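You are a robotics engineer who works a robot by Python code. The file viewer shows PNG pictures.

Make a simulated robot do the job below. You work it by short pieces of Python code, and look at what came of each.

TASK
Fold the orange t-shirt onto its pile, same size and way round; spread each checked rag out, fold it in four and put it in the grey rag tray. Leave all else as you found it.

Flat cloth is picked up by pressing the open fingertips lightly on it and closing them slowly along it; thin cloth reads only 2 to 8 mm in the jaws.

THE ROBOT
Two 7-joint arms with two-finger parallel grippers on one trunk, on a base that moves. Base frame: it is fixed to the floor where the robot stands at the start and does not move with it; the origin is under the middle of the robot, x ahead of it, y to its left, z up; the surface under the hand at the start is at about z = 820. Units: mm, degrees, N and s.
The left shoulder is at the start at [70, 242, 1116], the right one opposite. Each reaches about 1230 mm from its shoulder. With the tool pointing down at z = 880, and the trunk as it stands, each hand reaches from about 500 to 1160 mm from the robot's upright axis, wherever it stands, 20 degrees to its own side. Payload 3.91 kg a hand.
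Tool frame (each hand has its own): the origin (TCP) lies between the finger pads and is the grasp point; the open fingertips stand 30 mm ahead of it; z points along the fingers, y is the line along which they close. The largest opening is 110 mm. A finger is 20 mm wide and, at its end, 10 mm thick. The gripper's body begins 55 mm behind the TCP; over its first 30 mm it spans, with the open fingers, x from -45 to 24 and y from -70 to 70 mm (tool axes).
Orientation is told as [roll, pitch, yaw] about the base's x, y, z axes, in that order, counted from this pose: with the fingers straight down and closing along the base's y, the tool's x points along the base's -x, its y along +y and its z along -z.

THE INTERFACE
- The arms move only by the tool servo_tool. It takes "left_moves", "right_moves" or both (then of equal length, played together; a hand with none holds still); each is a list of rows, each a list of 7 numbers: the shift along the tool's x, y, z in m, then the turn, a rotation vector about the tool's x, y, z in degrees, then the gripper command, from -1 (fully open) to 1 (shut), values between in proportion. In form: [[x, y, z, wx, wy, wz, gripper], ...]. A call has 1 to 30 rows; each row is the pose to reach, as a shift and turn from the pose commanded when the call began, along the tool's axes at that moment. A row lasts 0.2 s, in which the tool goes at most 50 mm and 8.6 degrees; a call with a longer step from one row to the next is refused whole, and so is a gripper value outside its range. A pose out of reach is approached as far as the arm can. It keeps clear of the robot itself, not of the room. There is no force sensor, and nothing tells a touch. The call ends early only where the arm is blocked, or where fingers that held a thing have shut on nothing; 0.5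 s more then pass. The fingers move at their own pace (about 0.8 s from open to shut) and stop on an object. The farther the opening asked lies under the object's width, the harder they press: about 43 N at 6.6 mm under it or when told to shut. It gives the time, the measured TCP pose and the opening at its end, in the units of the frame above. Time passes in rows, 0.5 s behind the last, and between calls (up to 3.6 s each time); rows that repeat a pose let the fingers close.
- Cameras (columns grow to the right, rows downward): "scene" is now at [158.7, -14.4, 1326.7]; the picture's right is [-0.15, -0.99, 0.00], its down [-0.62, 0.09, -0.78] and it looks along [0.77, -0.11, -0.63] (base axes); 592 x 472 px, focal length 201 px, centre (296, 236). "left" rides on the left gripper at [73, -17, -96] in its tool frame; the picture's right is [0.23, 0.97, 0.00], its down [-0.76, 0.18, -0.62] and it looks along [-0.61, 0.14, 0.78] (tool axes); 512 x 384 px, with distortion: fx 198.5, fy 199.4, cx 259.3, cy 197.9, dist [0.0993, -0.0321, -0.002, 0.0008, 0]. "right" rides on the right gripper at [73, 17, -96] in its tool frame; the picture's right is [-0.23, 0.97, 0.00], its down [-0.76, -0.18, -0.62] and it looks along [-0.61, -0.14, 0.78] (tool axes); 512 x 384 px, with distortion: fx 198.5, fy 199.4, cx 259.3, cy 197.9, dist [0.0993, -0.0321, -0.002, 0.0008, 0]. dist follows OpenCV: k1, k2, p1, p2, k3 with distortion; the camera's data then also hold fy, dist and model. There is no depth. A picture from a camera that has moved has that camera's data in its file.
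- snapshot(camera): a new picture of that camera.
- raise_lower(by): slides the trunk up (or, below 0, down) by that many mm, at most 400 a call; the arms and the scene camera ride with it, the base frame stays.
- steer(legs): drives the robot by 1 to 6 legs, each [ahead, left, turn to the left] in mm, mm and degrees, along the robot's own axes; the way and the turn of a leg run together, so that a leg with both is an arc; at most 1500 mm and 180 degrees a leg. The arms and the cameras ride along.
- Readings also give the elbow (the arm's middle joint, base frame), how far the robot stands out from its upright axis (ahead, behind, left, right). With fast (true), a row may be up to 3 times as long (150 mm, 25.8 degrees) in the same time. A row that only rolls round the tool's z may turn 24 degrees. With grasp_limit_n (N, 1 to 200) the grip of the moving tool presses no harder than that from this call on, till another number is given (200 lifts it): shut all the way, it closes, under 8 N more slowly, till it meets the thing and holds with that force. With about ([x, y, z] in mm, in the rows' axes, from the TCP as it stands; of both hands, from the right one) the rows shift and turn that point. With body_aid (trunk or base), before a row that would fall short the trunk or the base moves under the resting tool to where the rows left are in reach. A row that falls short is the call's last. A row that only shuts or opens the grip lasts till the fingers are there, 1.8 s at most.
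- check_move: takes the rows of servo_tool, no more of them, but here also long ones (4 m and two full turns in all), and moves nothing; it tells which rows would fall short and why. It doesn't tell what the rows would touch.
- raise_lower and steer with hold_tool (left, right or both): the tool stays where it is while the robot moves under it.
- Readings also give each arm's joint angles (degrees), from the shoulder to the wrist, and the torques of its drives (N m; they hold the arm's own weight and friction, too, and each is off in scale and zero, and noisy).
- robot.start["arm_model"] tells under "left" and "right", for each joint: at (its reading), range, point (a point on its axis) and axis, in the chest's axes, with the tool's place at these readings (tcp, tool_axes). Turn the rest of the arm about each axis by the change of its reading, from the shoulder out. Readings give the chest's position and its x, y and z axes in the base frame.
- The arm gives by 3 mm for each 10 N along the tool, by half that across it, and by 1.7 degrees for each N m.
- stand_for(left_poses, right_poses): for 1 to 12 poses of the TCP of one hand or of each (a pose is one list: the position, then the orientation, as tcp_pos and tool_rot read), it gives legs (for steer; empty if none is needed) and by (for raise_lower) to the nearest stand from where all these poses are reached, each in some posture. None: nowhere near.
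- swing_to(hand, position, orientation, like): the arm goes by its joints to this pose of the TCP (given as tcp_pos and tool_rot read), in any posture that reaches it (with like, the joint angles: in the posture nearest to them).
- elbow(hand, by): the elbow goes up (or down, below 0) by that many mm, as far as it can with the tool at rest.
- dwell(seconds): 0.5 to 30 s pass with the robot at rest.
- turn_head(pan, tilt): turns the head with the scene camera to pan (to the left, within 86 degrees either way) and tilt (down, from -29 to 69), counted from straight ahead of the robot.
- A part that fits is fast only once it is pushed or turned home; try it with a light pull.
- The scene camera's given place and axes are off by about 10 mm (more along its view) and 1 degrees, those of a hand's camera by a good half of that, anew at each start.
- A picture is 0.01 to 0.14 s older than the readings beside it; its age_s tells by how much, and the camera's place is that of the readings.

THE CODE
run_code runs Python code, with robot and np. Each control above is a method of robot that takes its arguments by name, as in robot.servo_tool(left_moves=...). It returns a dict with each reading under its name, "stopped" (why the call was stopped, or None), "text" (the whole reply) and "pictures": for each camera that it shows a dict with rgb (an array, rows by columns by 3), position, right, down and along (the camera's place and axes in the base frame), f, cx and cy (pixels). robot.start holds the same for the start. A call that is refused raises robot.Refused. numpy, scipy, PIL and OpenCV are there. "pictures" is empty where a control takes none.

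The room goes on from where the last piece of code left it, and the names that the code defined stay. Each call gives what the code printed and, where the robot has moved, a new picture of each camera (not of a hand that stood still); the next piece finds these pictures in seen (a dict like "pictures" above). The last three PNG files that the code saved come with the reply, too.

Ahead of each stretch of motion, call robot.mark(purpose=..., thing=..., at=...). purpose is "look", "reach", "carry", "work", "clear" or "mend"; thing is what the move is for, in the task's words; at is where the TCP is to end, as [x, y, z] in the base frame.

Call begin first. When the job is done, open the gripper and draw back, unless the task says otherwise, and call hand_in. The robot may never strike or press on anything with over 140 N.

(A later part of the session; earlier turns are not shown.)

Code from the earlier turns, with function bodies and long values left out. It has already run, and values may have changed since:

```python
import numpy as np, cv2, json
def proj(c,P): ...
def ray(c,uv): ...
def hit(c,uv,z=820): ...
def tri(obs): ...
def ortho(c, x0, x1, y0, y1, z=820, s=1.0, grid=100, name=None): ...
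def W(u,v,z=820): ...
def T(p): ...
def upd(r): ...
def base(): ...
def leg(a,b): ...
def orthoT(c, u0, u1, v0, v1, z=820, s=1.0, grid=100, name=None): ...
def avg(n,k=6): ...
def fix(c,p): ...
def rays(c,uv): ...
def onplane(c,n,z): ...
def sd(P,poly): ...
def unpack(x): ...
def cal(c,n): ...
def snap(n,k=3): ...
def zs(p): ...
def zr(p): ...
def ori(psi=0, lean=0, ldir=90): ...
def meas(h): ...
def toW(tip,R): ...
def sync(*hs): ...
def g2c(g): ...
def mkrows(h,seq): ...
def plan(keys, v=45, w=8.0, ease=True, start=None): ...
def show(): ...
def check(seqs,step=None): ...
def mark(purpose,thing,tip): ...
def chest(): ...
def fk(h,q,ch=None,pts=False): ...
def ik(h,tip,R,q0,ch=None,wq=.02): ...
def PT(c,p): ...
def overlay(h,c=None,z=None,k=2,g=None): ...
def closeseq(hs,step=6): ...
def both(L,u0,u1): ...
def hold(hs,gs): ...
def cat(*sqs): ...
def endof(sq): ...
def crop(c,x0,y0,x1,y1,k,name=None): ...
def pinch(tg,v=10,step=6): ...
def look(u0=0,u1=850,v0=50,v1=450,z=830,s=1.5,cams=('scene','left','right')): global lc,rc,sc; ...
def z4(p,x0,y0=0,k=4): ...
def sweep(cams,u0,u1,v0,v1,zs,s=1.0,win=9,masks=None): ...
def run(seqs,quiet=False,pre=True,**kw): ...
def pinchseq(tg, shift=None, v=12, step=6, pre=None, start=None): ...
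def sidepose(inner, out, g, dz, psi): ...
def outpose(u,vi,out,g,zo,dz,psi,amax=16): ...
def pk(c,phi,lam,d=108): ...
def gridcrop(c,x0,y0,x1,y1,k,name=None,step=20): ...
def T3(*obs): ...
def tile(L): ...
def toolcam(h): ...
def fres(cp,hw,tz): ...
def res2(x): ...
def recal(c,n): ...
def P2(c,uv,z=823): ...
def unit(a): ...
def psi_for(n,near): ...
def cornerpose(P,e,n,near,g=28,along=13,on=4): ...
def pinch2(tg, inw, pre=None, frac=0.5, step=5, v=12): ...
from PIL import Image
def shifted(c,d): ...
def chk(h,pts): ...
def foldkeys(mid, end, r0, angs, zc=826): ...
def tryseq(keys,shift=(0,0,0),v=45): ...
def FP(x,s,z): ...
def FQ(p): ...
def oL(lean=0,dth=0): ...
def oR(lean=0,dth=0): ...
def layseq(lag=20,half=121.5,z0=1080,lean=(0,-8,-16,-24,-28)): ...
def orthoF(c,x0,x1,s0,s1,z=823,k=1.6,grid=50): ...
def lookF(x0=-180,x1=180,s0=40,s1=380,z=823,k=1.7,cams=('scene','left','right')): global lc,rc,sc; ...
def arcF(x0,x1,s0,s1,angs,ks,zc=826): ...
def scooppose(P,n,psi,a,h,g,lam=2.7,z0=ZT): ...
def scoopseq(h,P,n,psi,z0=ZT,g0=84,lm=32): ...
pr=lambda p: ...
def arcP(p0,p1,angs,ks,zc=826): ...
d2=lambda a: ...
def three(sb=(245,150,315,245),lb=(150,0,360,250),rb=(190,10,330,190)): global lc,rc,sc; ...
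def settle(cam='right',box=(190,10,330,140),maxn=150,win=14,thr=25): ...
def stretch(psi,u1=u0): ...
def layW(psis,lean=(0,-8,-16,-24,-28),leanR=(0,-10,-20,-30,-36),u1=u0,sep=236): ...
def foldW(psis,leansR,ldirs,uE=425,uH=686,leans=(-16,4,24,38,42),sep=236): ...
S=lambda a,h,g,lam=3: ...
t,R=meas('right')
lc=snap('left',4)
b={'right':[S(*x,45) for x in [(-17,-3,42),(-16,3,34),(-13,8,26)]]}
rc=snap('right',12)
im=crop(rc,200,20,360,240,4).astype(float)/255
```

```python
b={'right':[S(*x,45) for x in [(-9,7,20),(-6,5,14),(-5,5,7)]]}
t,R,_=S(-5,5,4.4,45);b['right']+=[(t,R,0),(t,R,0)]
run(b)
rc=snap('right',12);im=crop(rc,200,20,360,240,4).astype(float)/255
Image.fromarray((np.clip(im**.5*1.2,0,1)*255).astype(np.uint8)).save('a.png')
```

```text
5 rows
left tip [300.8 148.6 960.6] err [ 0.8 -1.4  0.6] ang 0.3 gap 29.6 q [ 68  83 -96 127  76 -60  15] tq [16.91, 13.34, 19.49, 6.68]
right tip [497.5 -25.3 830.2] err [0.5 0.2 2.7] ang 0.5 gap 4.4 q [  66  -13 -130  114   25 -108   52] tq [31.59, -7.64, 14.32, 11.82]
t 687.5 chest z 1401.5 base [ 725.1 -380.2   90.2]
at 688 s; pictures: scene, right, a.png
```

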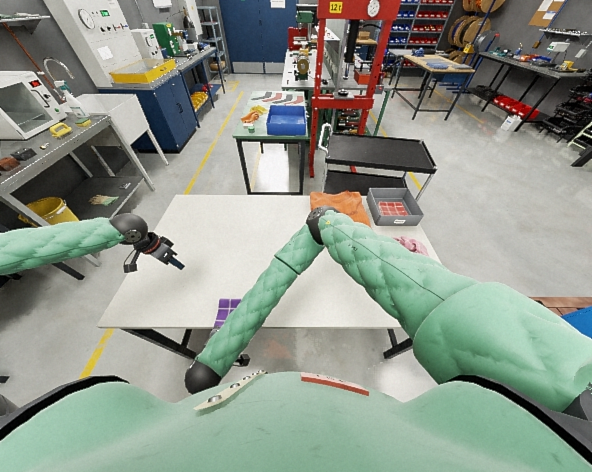

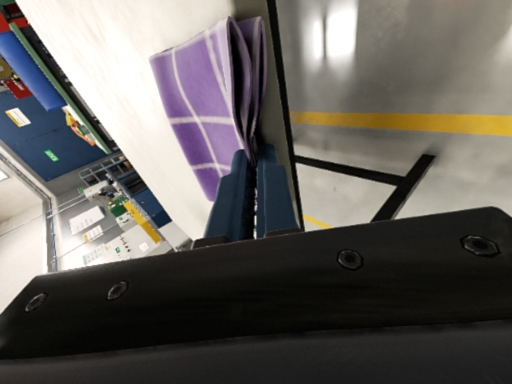

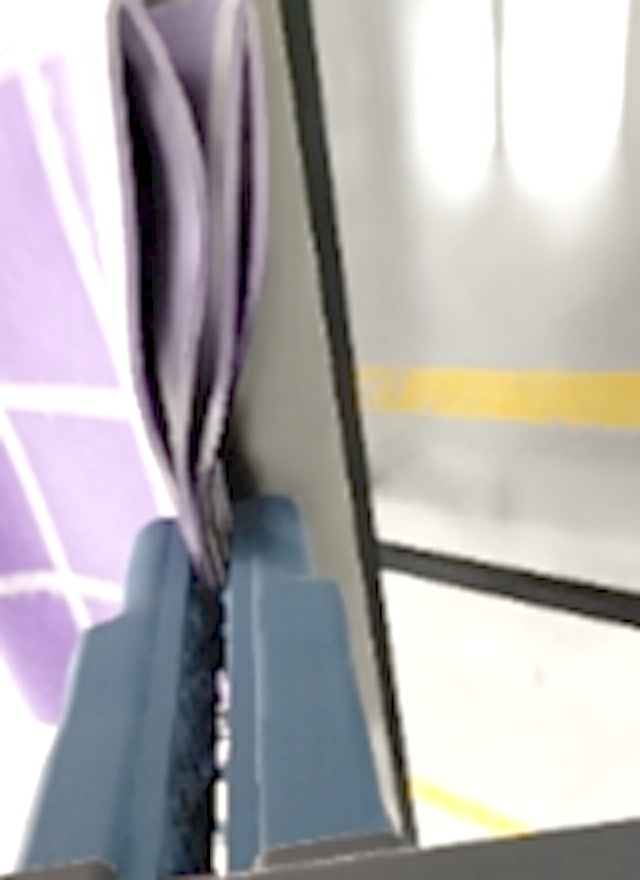

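```python
kc={'right':[((497,-8,862),ori(90,36,90),0),((505,40,940),ori(86,14,90),0),((600,170,1020),ori(62),0),((830,410,1048),ori(24),0),((1060,575,1048),ori(3),0),((1160,604,1034),ori(0),0),((1203,605,985),ori(0),0)]}
sq=plan(kc,v=[18,30,40,44,44,34,22])
kl={'right':[((1222,605,951),ori(0,2,180),0),((1256,605,915),ori(0,7,180),0),((1298,605,876),ori(0,12,180),0),((1326,605,851),ori(0,14,180),0)]}
sl=plan(kl,v=[20,20,20,14],start=endof(sq));check(cat(sq,sl))
mark('carry','purple checked rag',(1326,605,851))
run(sq)
rc=snap('right',1);sc=snap('scene',1);crop(rc,0,0,512,300,2,'a.png');crop(sc,340,130,460,250,8,'b.png')
```

```text
44 rows: right hand would fall short: row 29, 30 (row 29: the arm is stretched; short by 21.0 mm and 1.0 degrees; the last pose is in reach with the trunk moved by -50.0 mm; with body_aid the robot looks for a place from which the rows are in reach)
32 rows
left tip [301.1 148.6 960.7] err [ 1.1 -1.4  0.7] ang 0.3 gap 29.6 q [ 68  84 -96 127  76 -59  14] tq [17.37, 13.97, 19.67, 6.51]
right tip [1203.9  605.6  984.2] err [ 0.9  0.6 -0.8] ang 0.2 gap 4.0 q [ 75  41 -83  56  82 -81  14] tq [59.0, 8.0, 18.91, 5.8]
t 695.2 chest z 1400.9 base [ 725.1 -380.2   90.2]
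at 696 s; pictures: scene, right, a.png, b.png
```

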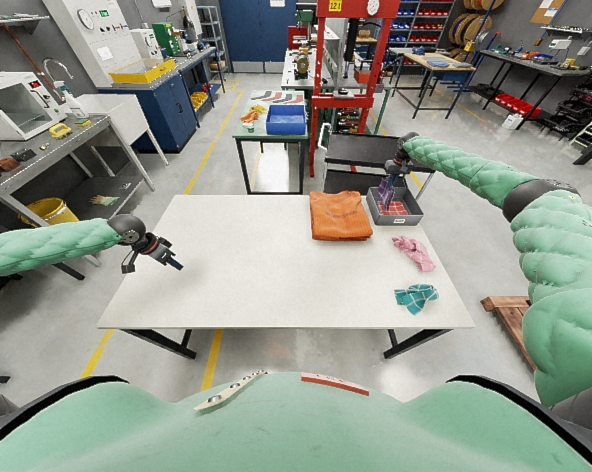

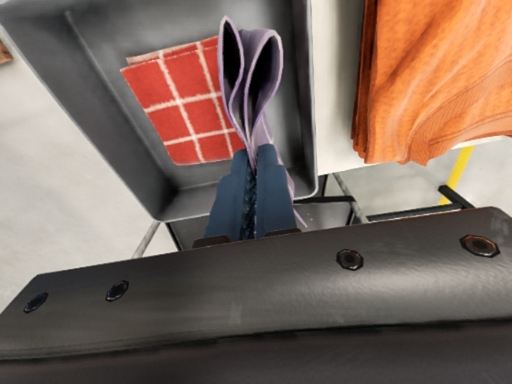

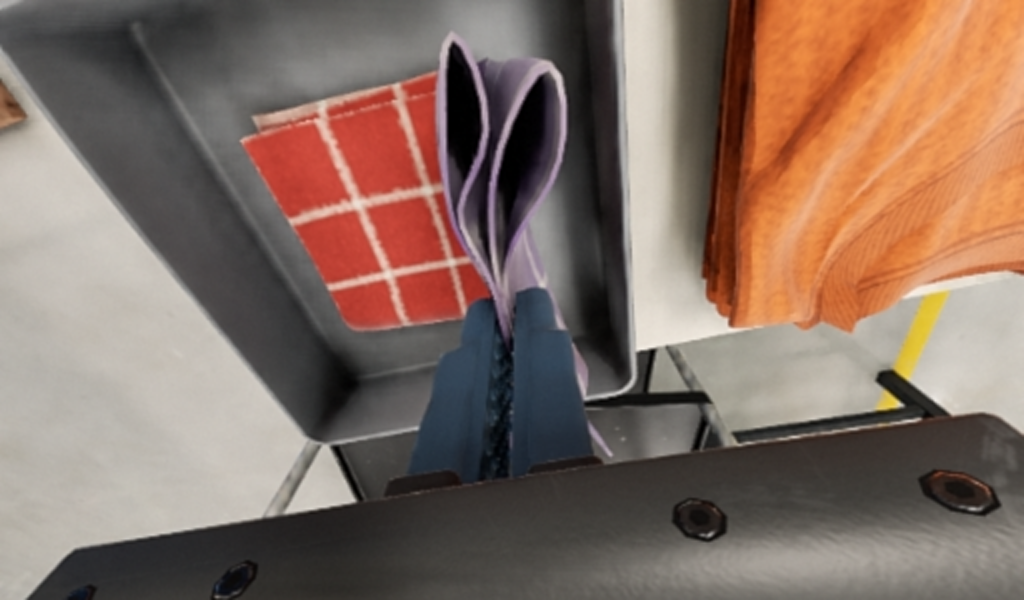

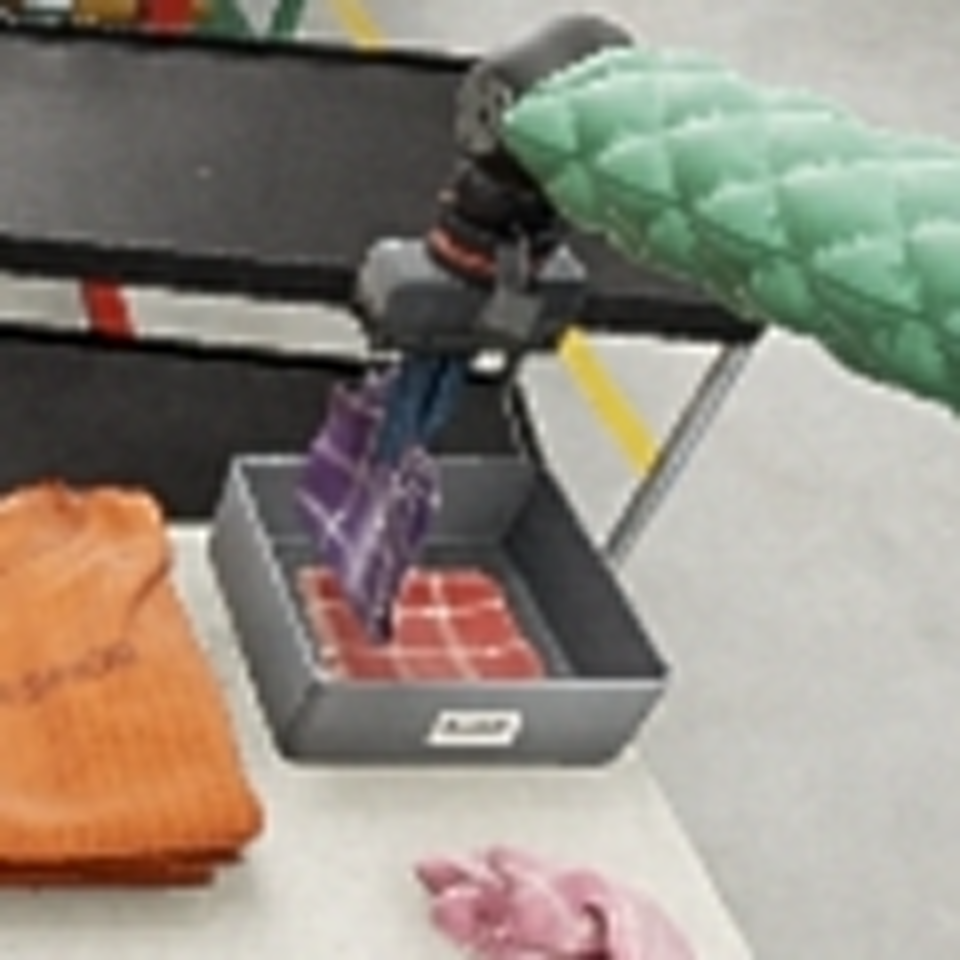

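```python
kl={'right':[((1222,605,951),ori(0,2,180),0),((1256,604,915),ori(0,7,180),0),((1296,603,877),ori(0,9,180),0),((1320,602,853),ori(0,6,180),0)]}
run(plan(kl,v=[20,20,20,14]))
rc=snap('right',3);sc=snap('scene',3);crop(rc,0,0,512,300,2,'a.png')
Image.fromarray(np.hstack([orthoT(c,1130,1400,470,740,z=840,s=2.5,grid=50) for c in (sc,rc)])).save('b.png')
```

```text
11 rows
left tip [300.9 148.6 960.7] err [ 0.9 -1.4  0.7] ang 0.3 gap 29.6 q [ 68  84 -96 127  76 -59  14] tq [16.88, 13.07, 19.66, 6.07]
right tip [1320.3  603.3  852.4] err [ 0.3  1.3 -0.6] ang 0.2 gap 4.0 q [ 68  33 -78  25  89 -74 -11] tq [58.46, 10.55, 11.27, 4.88]
t 699.2 chest z 1401.0 base [ 725.1 -380.3   90.2]
at 699 s; pictures: scene, right, a.png, b.png
```

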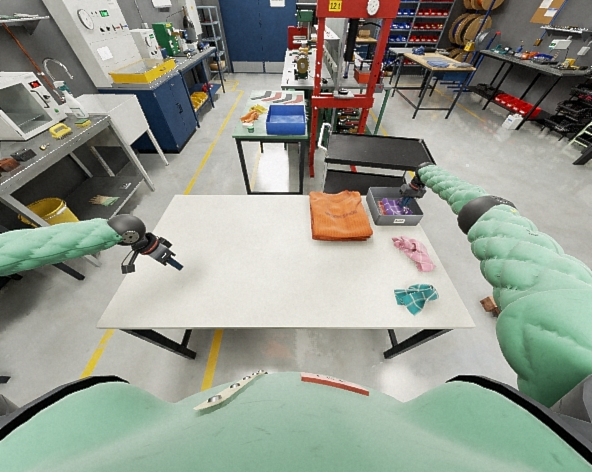

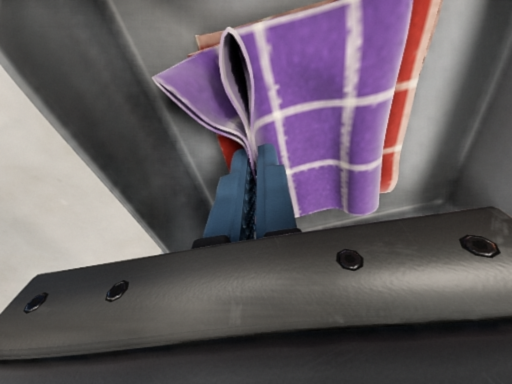

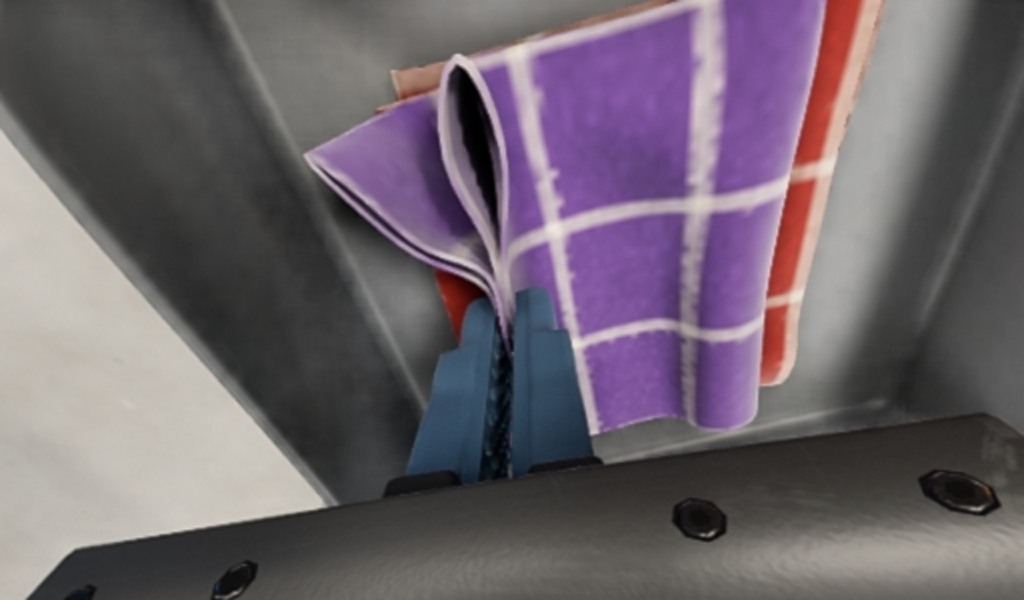

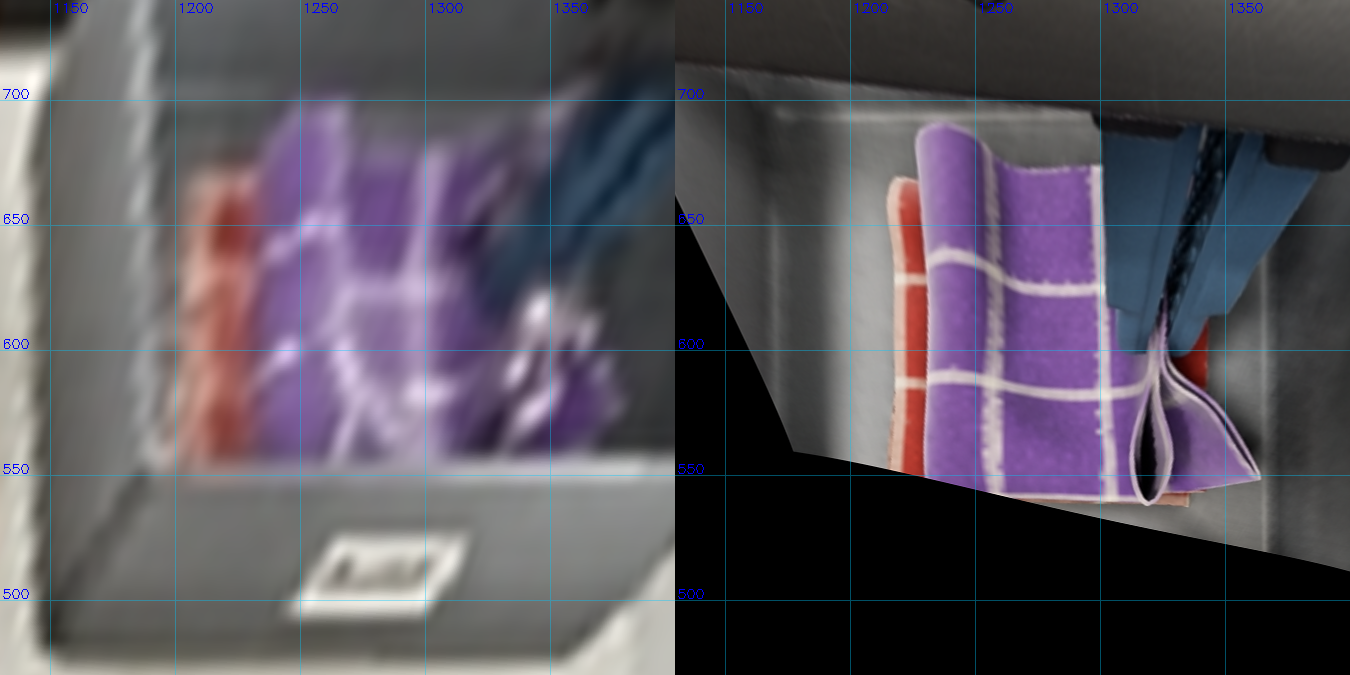

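```python
mark('clear','purple checked rag',(1275,585,950))
a=hold(['right'],[22])
b=plan({'right':[((1332,601,851),ori(0,3,0),22),((1331,600,888),ori(0,3,0),22),((1275,585,950),ori(0),22)]},v=[9,22,35],start=endof(a))
run(cat(a,b))
rc=snap('right',3);sc=snap('scene',5);crop(rc,0,0,512,300,2,'a.png')
Image.fromarray(np.hstack([orthoT(c,1130,1400,470,740,z=840,s=2.5,grid=50) for c in (sc,rc)])).save('b.png')
```

```text
8 rows
left tip [301.1 148.9 960.6] err [ 1.1 -1.1  0.6] ang 0.3 gap 29.6 q [ 68  84 -96 127  76 -59  14] tq [17.37, 13.02, 20.03, 6.28]
right tip [1275.5  585.8  949.3] err [ 0.5  0.8 -0.7] ang 0.1 gap 22.0 q [ 73  44 -83  53  83 -78   9] tq [55.68, 9.66, 18.72, 5.24]
t 701.4 chest z 1400.1 base [ 725.1 -380.2   90.2]
at 701 s; pictures: scene, right, a.png, b.png
```

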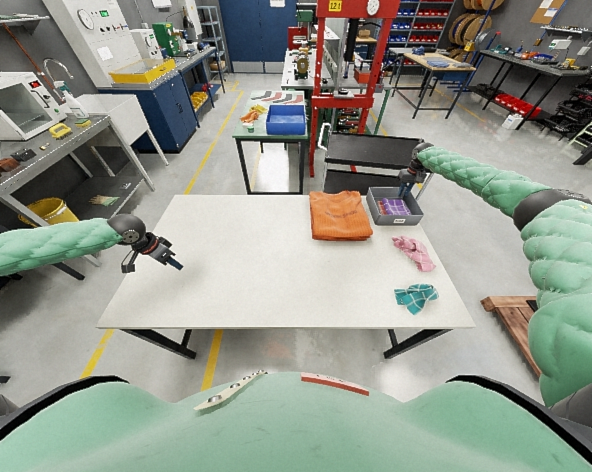

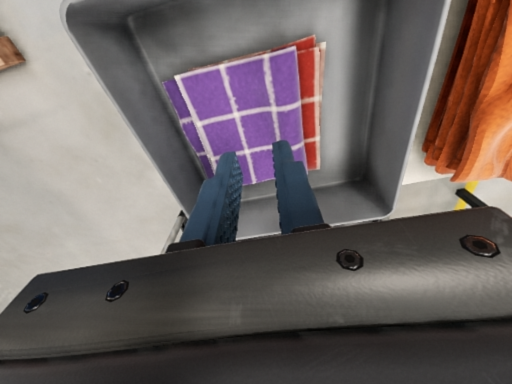

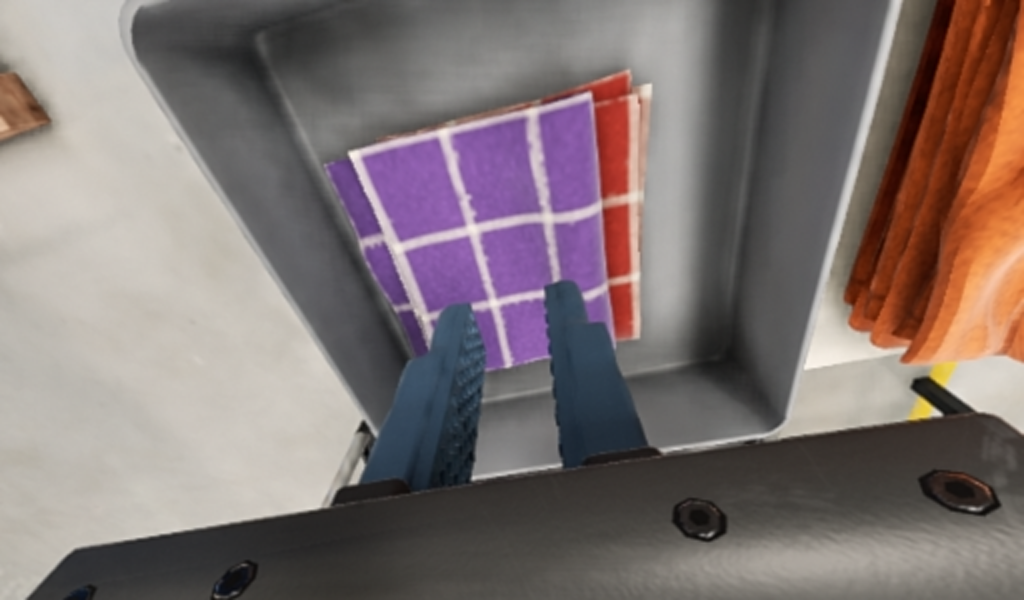

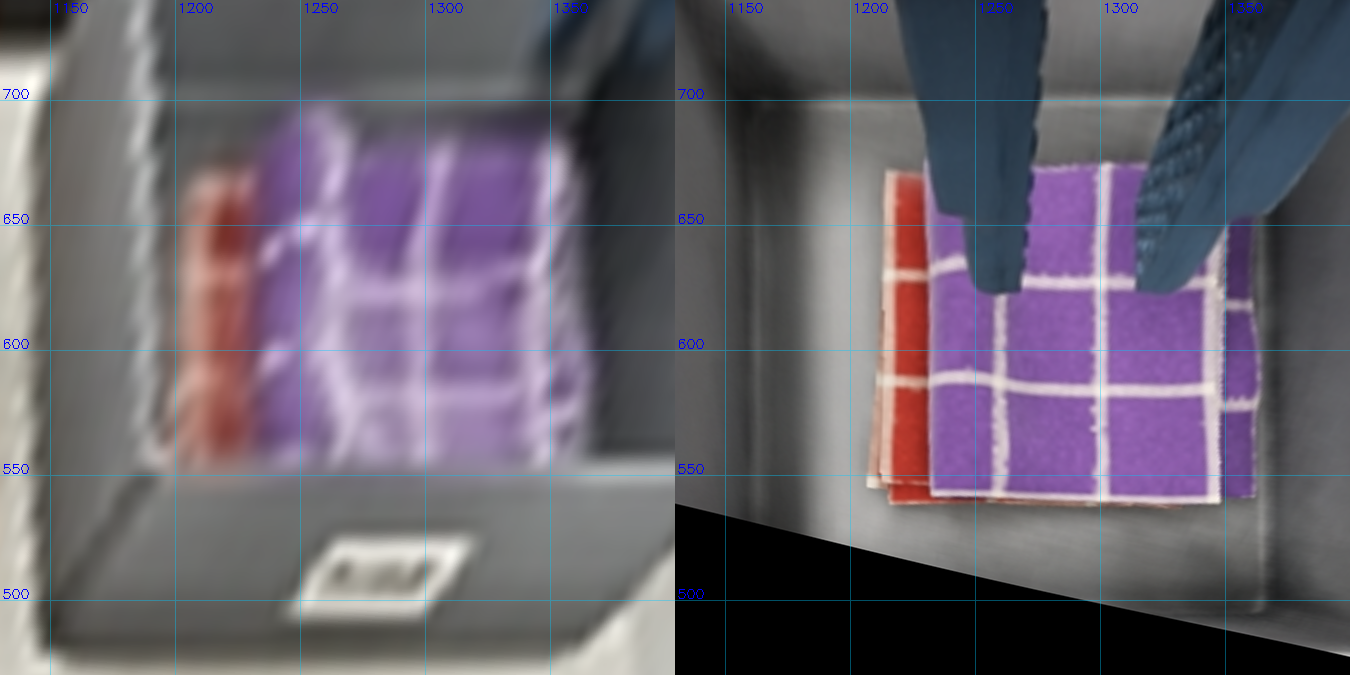

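```python
k={'right':[((1250,606,900),ori(70),56),((1242,614,866),ori(90),56),((1242,614,838.5),ori(90),56)]}
a=plan(k,v=[35,25,9]);check(a)
```

```text
16 rows: every row is in reach
at 701 s; pictures: scene
```

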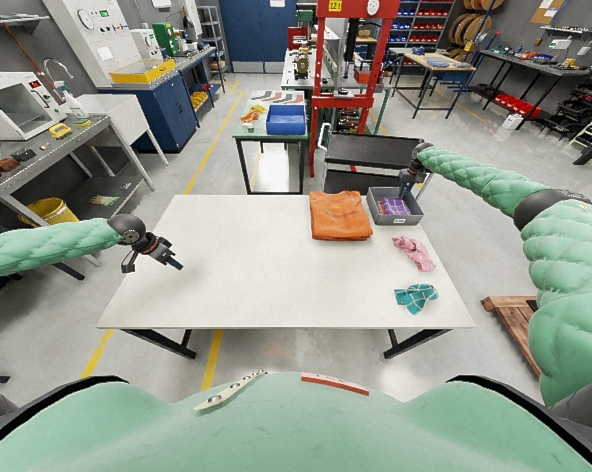

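```python
mark('work','purple checked rag',(1242,614,838.5))
run(a)
rc=snap('right',3);i1=crop(rc,0,0,512,300,2)
mark('clear','purple checked rag',(1235,560,965))
run(plan({'right':[((1242,610,890),ori(90),56),((1235,560,965),ori(90),56)]},v=[25,40]))
rc=snap('right',3);sc=snap('scene',5);Image.fromarray(np.vstack([i1,crop(rc,0,0,512,300,2)])).save('a.png')
Image.fromarray(np.hstack([orthoT(c,1130,1400,470,740,z=840,s=2.5,grid=50) for c in (sc,rc)])).save('b.png')
```

```text
16 rows
left tip [300.4 148.4 960.4] err [ 0.4 -1.6  0.4] ang 0.3 gap 29.6 q [ 68  84 -96 127  76 -59  14] tq [17.53, 12.7, 20.06, 6.51]
right tip [1241.5  615.2  841.3] err [-0.5  1.2  2.8] ang 0.2 gap 56.0 q [ 69  33 -85  35  85 -71 -88] tq [53.42, 9.3, 12.23, 4.41]
t 704.9 chest z 1400.8 base [ 725.1 -380.2   90.2]
6 rows
left tip [301.  149.1 960.5] err [ 1.  -0.9  0.5] ang 0.3 gap 29.6 q [ 68  84 -96 126  76 -59  14] tq [18.33, 13.58, 19.96, 7.15]
right tip [1235.3  560.7  963.9] err [ 0.3  0.7 -1.1] ang 0.1 gap 56.0 q [ 74  47 -85  63  83 -78 -74] tq [54.1, 8.86, 20.58, 5.12]
t 706.7 chest z 1401.0 base [ 725.1 -380.3   90.2]
at 707 s; pictures: scene, right, a.png, b.png
```

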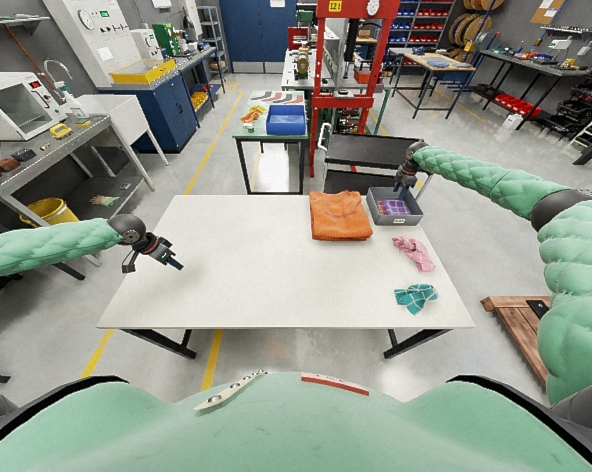

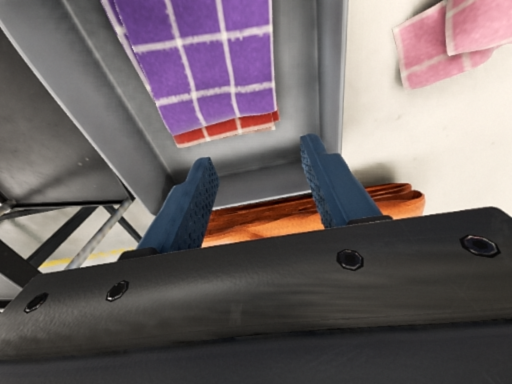

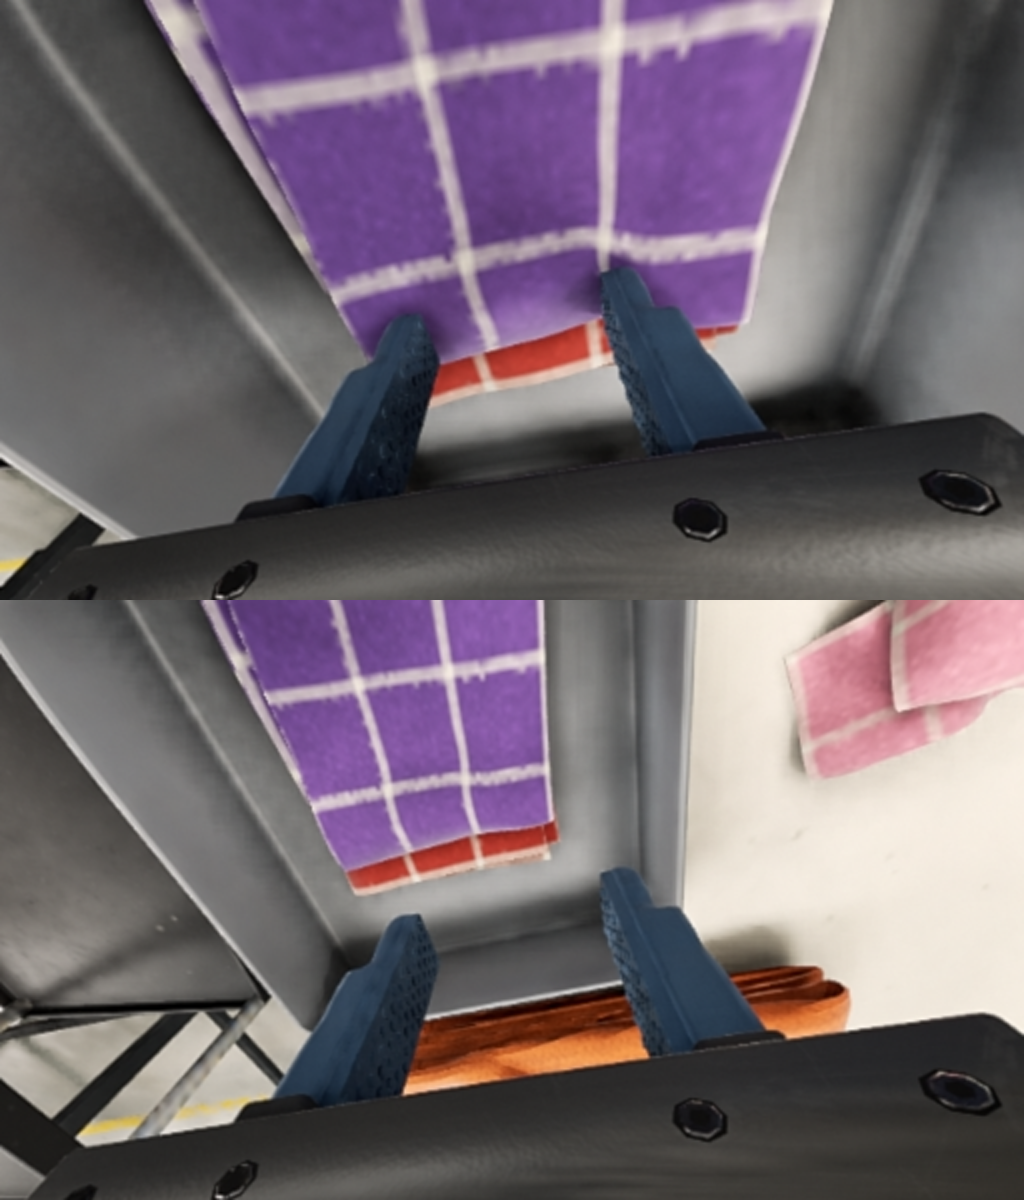

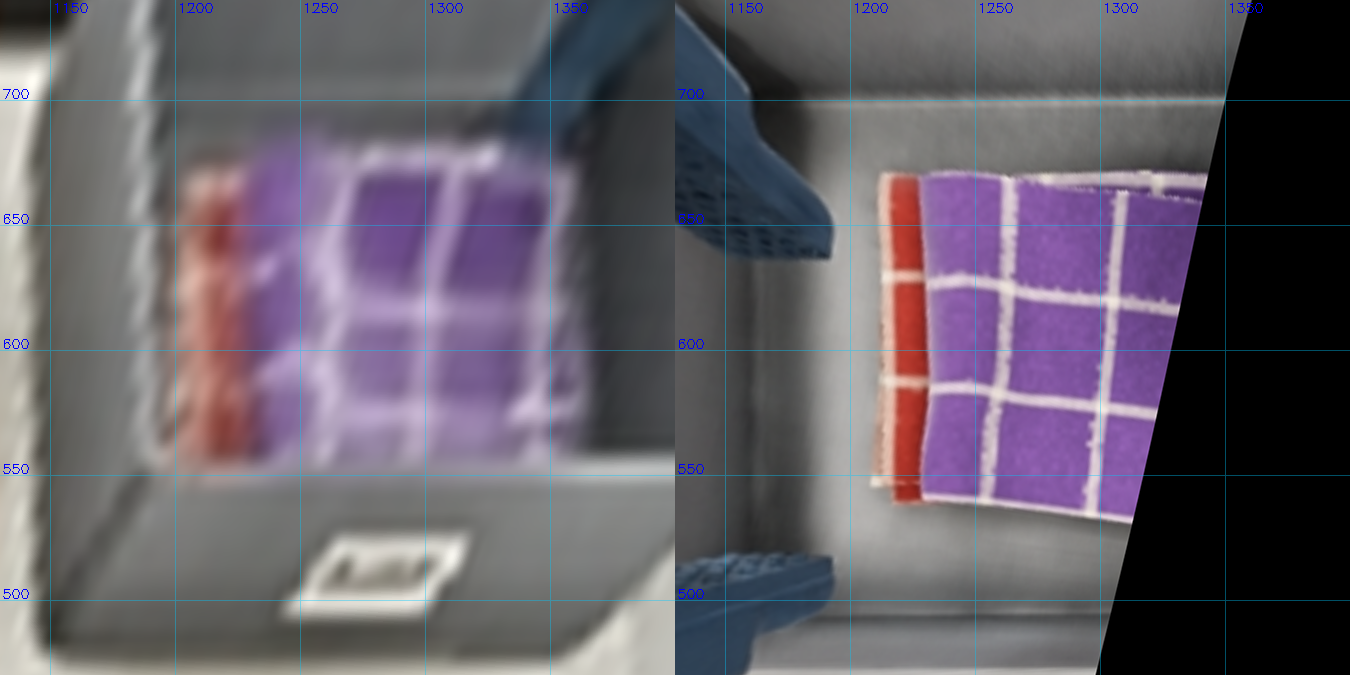

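```python
rcA=rc;sc0=sc
mark('reach','pink checked rag',(1255,375,935))
run(plan({'right':[((1245,470,962),ori(90),50),((1255,375,935),ori(90),44)]},v=40))
rc=snap('right',6);crop(rc,0,0,512,384,2,'a.png')
Image.fromarray(np.hstack([orthoT(c,1180,1400,190,460,z=825,s=2.6,grid=50) for c in (sc0,rcA,rc)])).save('b.png')
```

```text
6 rows
left tip [302.1 148.6 961.1] err [ 2.1 -1.4  1.1] ang 0.3 gap 29.6 q [ 68  83 -96 126  76 -59  14] tq [17.55, 12.59, 19.85, 6.28]
right tip [1255.2  375.   935.1] err [ 0.2 -0.   0.1] ang 0.2 gap 44.0 q [ 69  66 -88  92  80 -73 -62] tq [39.91, 12.97, 21.65, 5.79]
t 708.9 chest z 1400.8 base [ 725.1 -380.3   90.2]
at 709 s; pictures: scene, right, a.png, b.png
```

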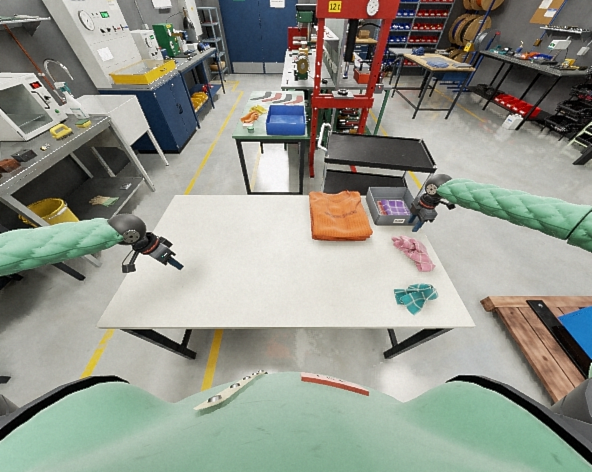

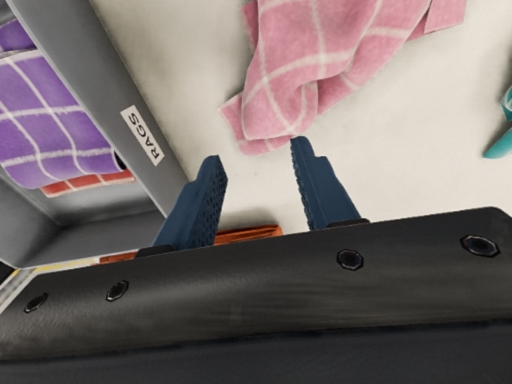

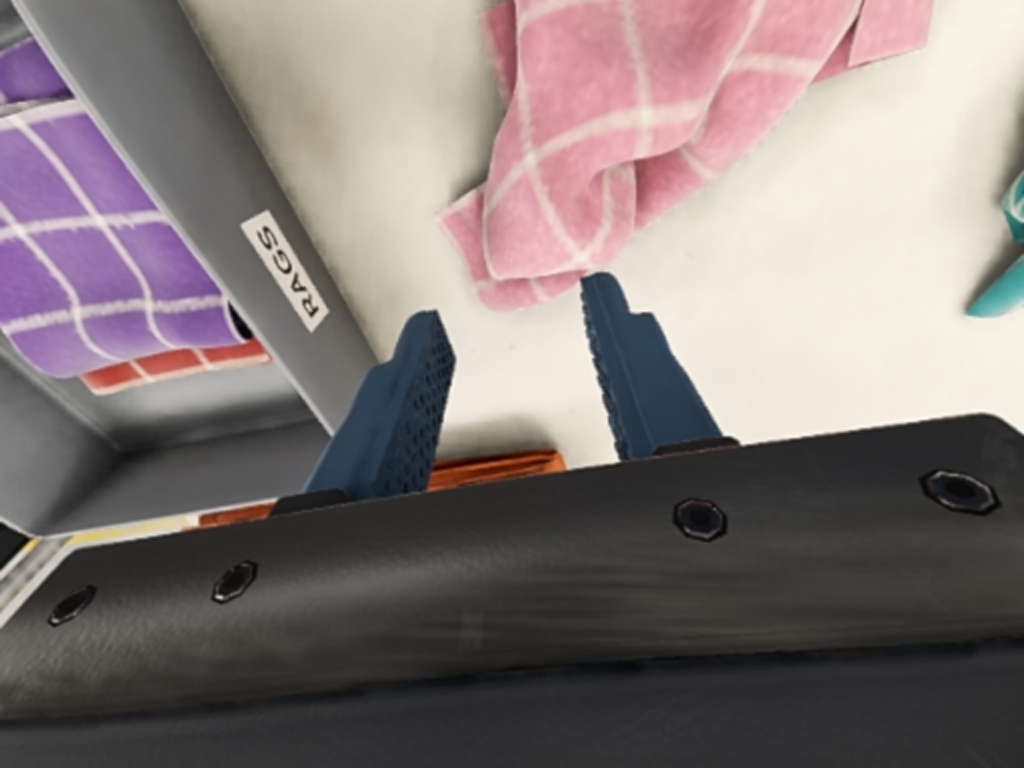

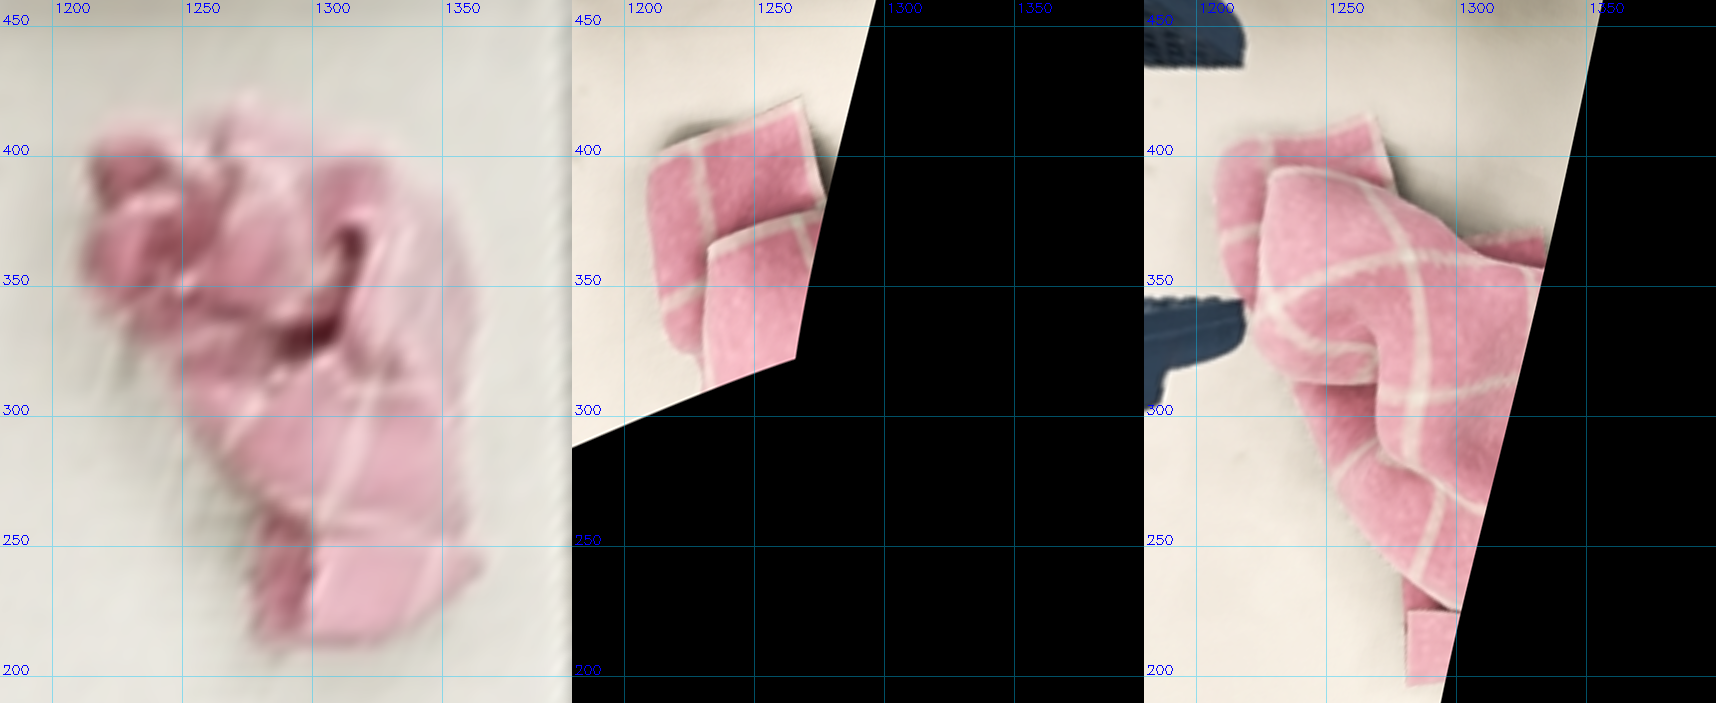

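```python
gridcrop(rcA,380,0,512,100,7,'a.png',10);gridcrop(rc,205,20,345,170,7,'b.png',10)
print('P1',T3((rcA,(392.5,29)),(rc,(217.5,109))))
print('P2',T3((rcA,(447.5,55.5)),(rc,(245,139.5))))
```

```text
P1 (array([1265.7,  418.1,  816.4]), array([0.7, 0.7]))
P2 (array([1241.7,  390.4,  859.7]), array([0.6, 0.6]))
at 709 s; pictures: a.png, b.png
```

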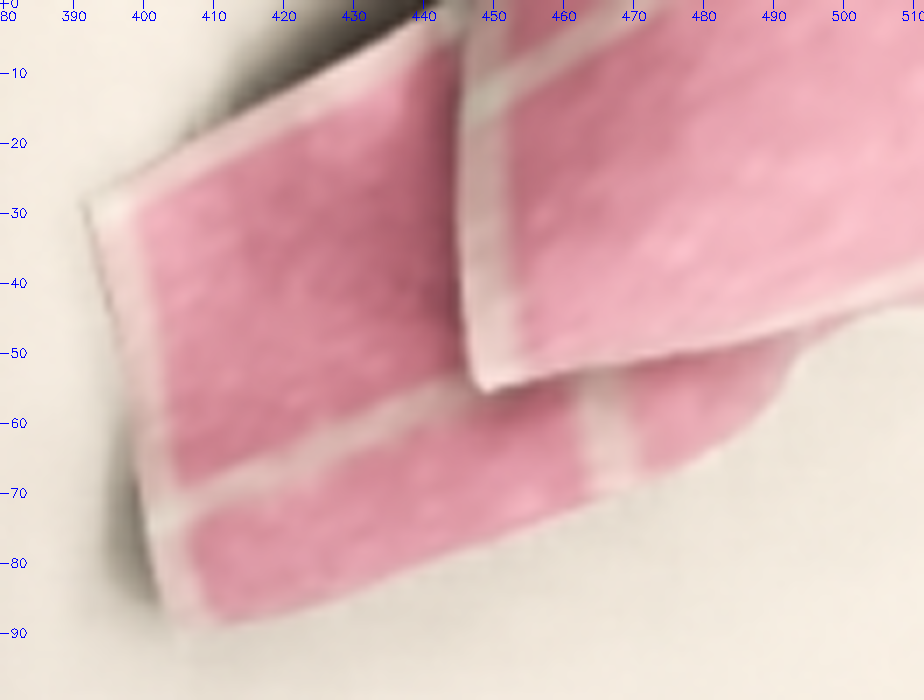

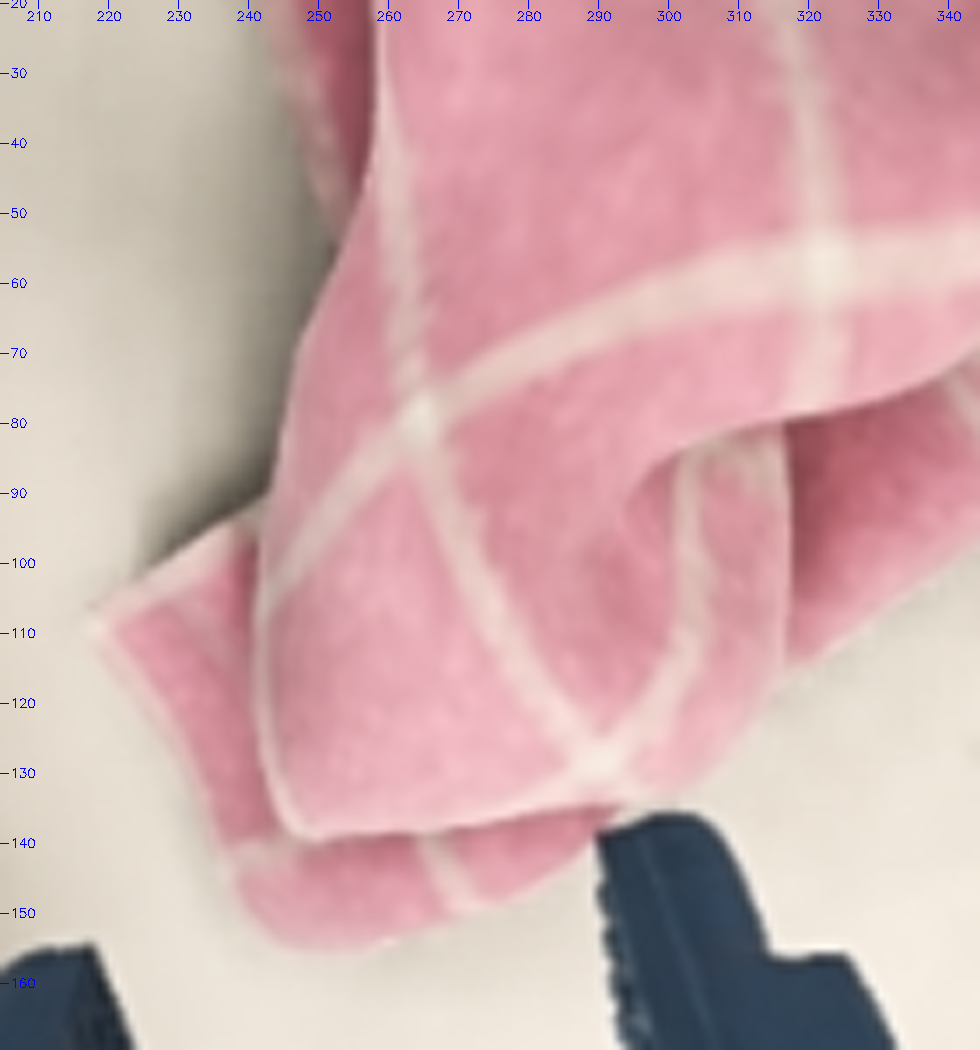

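```python
Cn=np.array([1266.8,417.5,0]);n=d2(194);e=d2(287);P=Cn+e*7.5;PS=194
mark('reach','pink checked rag',S(-6,-1,34,3)[0])
t=S(-7,24,34,3)[0]
sq=plan({'right':[((t[0],t[1]+3,890),ori(170),34),S(-7,24,34,3)]},v=30,w=8.3);check(sq)
```

```text
14 rows: every row is in reach
at 709 s; pictures: scene
```

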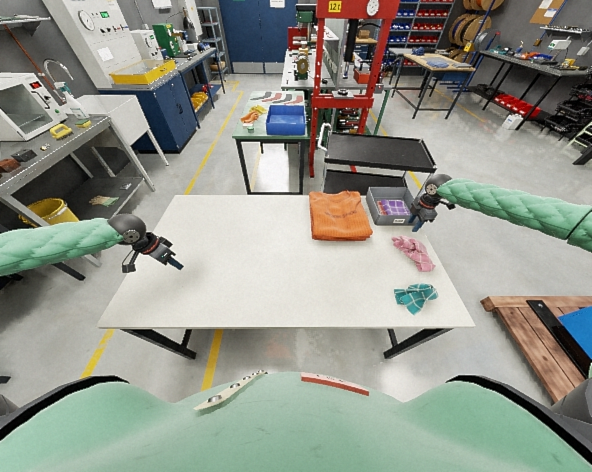

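```python
P=Cn+e*6
t=S(-7,24,30,3)[0]
sq=plan({'right':[((t[0],t[1]+4,892),ori(170),30),S(-7,24,30,3)]},v=30,w=8.3)
run(sq)
rc=snap('right',6);Image.fromarray(overlay('right',rc,k=3,z=821)[150:750,400:1200]).save('a.png')
orthoT(rc,1190,1330,340,450,z=822,s=7,grid=25,name='b.png')
```

```text
14 rows
left tip [301.7 149.  960.8] err [ 1.7 -1.   0.8] ang 0.3 gap 29.6 q [ 68  83 -96 126  76 -59  14] tq [17.29, 13.32, 19.42, 7.12]
right tip [1260.4  410.8  845.1] err [-0.4  1.  -0.6] ang 0.8 gap 30.4 q [  75   59 -105   80   90  -61 -172] tq [44.68, 9.86, 20.51, 4.43]
t 712.8 chest z 1400.8 base [ 725.1 -380.3   90.2]
at 713 s; pictures: scene, right, a.png, b.png
```

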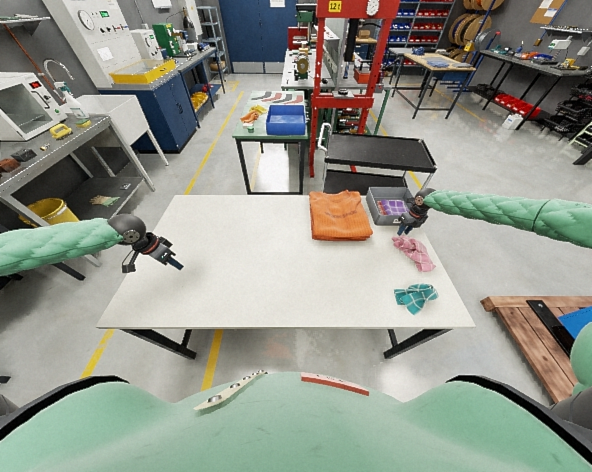

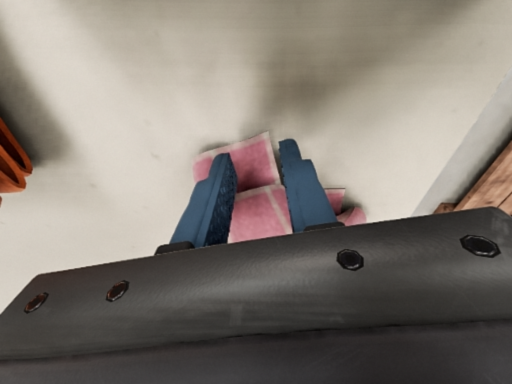

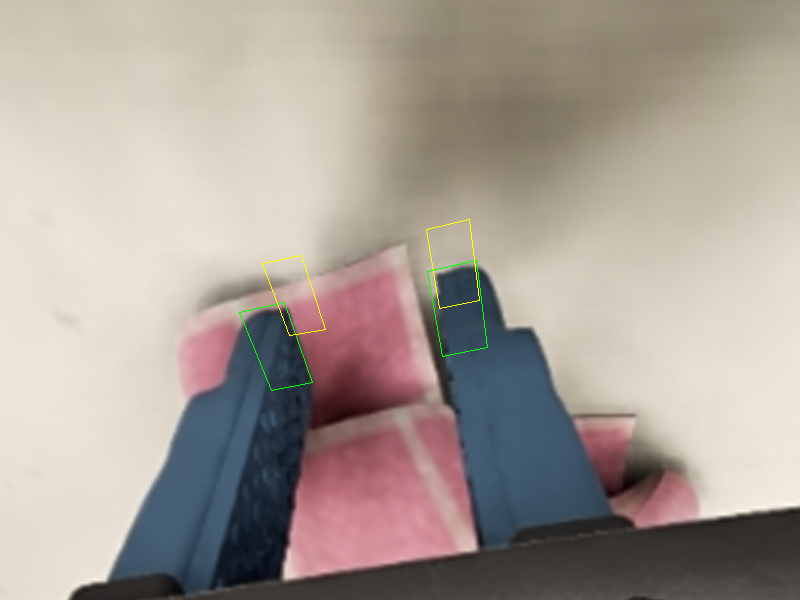

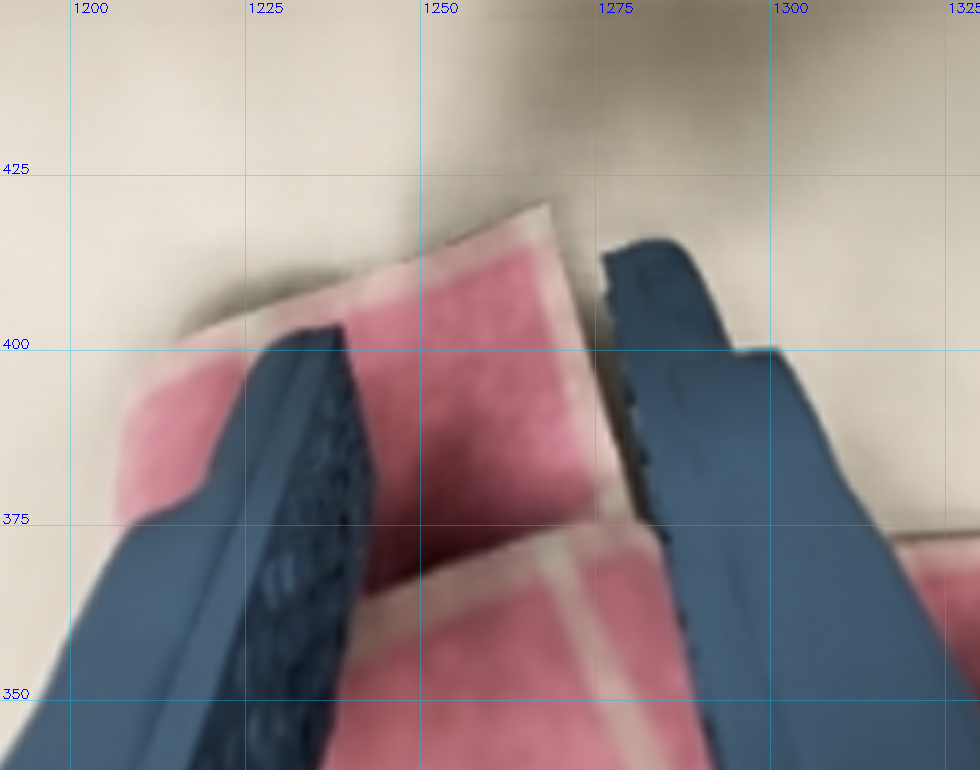

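```python
Cn=np.array([1268,420,0]);n=d2(192);e=d2(287);P=Cn+e*7.3;PS=192
a=plan({'right':[S(-6,6,32,3),S(-6,-1.2,32,3)]},v=[14,5])
b={'right':[S(*x,3) for x in [(-2.5,-1.2,32),(1,-1.2,32),(4,-1,27),(7,1.8,27),(10,5,22),(13,8.5,22),(15.5,11,22)]]}
run(cat(a,b))
rc=snap('right',5)
crop(rc,180,90,340,220,6,'a.png')
```

```text
11 rows
left tip [301.6 148.8 960.9] err [ 1.6 -1.2  0.9] ang 0.3 gap 29.6 q [ 68  83 -96 126  76 -59  14] tq [17.27, 13.67, 19.92, 7.08]
right tip [1243.8  408.2  832.4] err [-0.4  0.7 -0.1] ang 0.5 gap 22.0 q [  75   58 -106   81   89  -60 -168] tq [44.67, 9.82, 19.71, 3.91]
t 720.7 chest z 1401.2 base [ 725.1 -380.2   90.2]
at 721 s; pictures: scene, right, a.png
```

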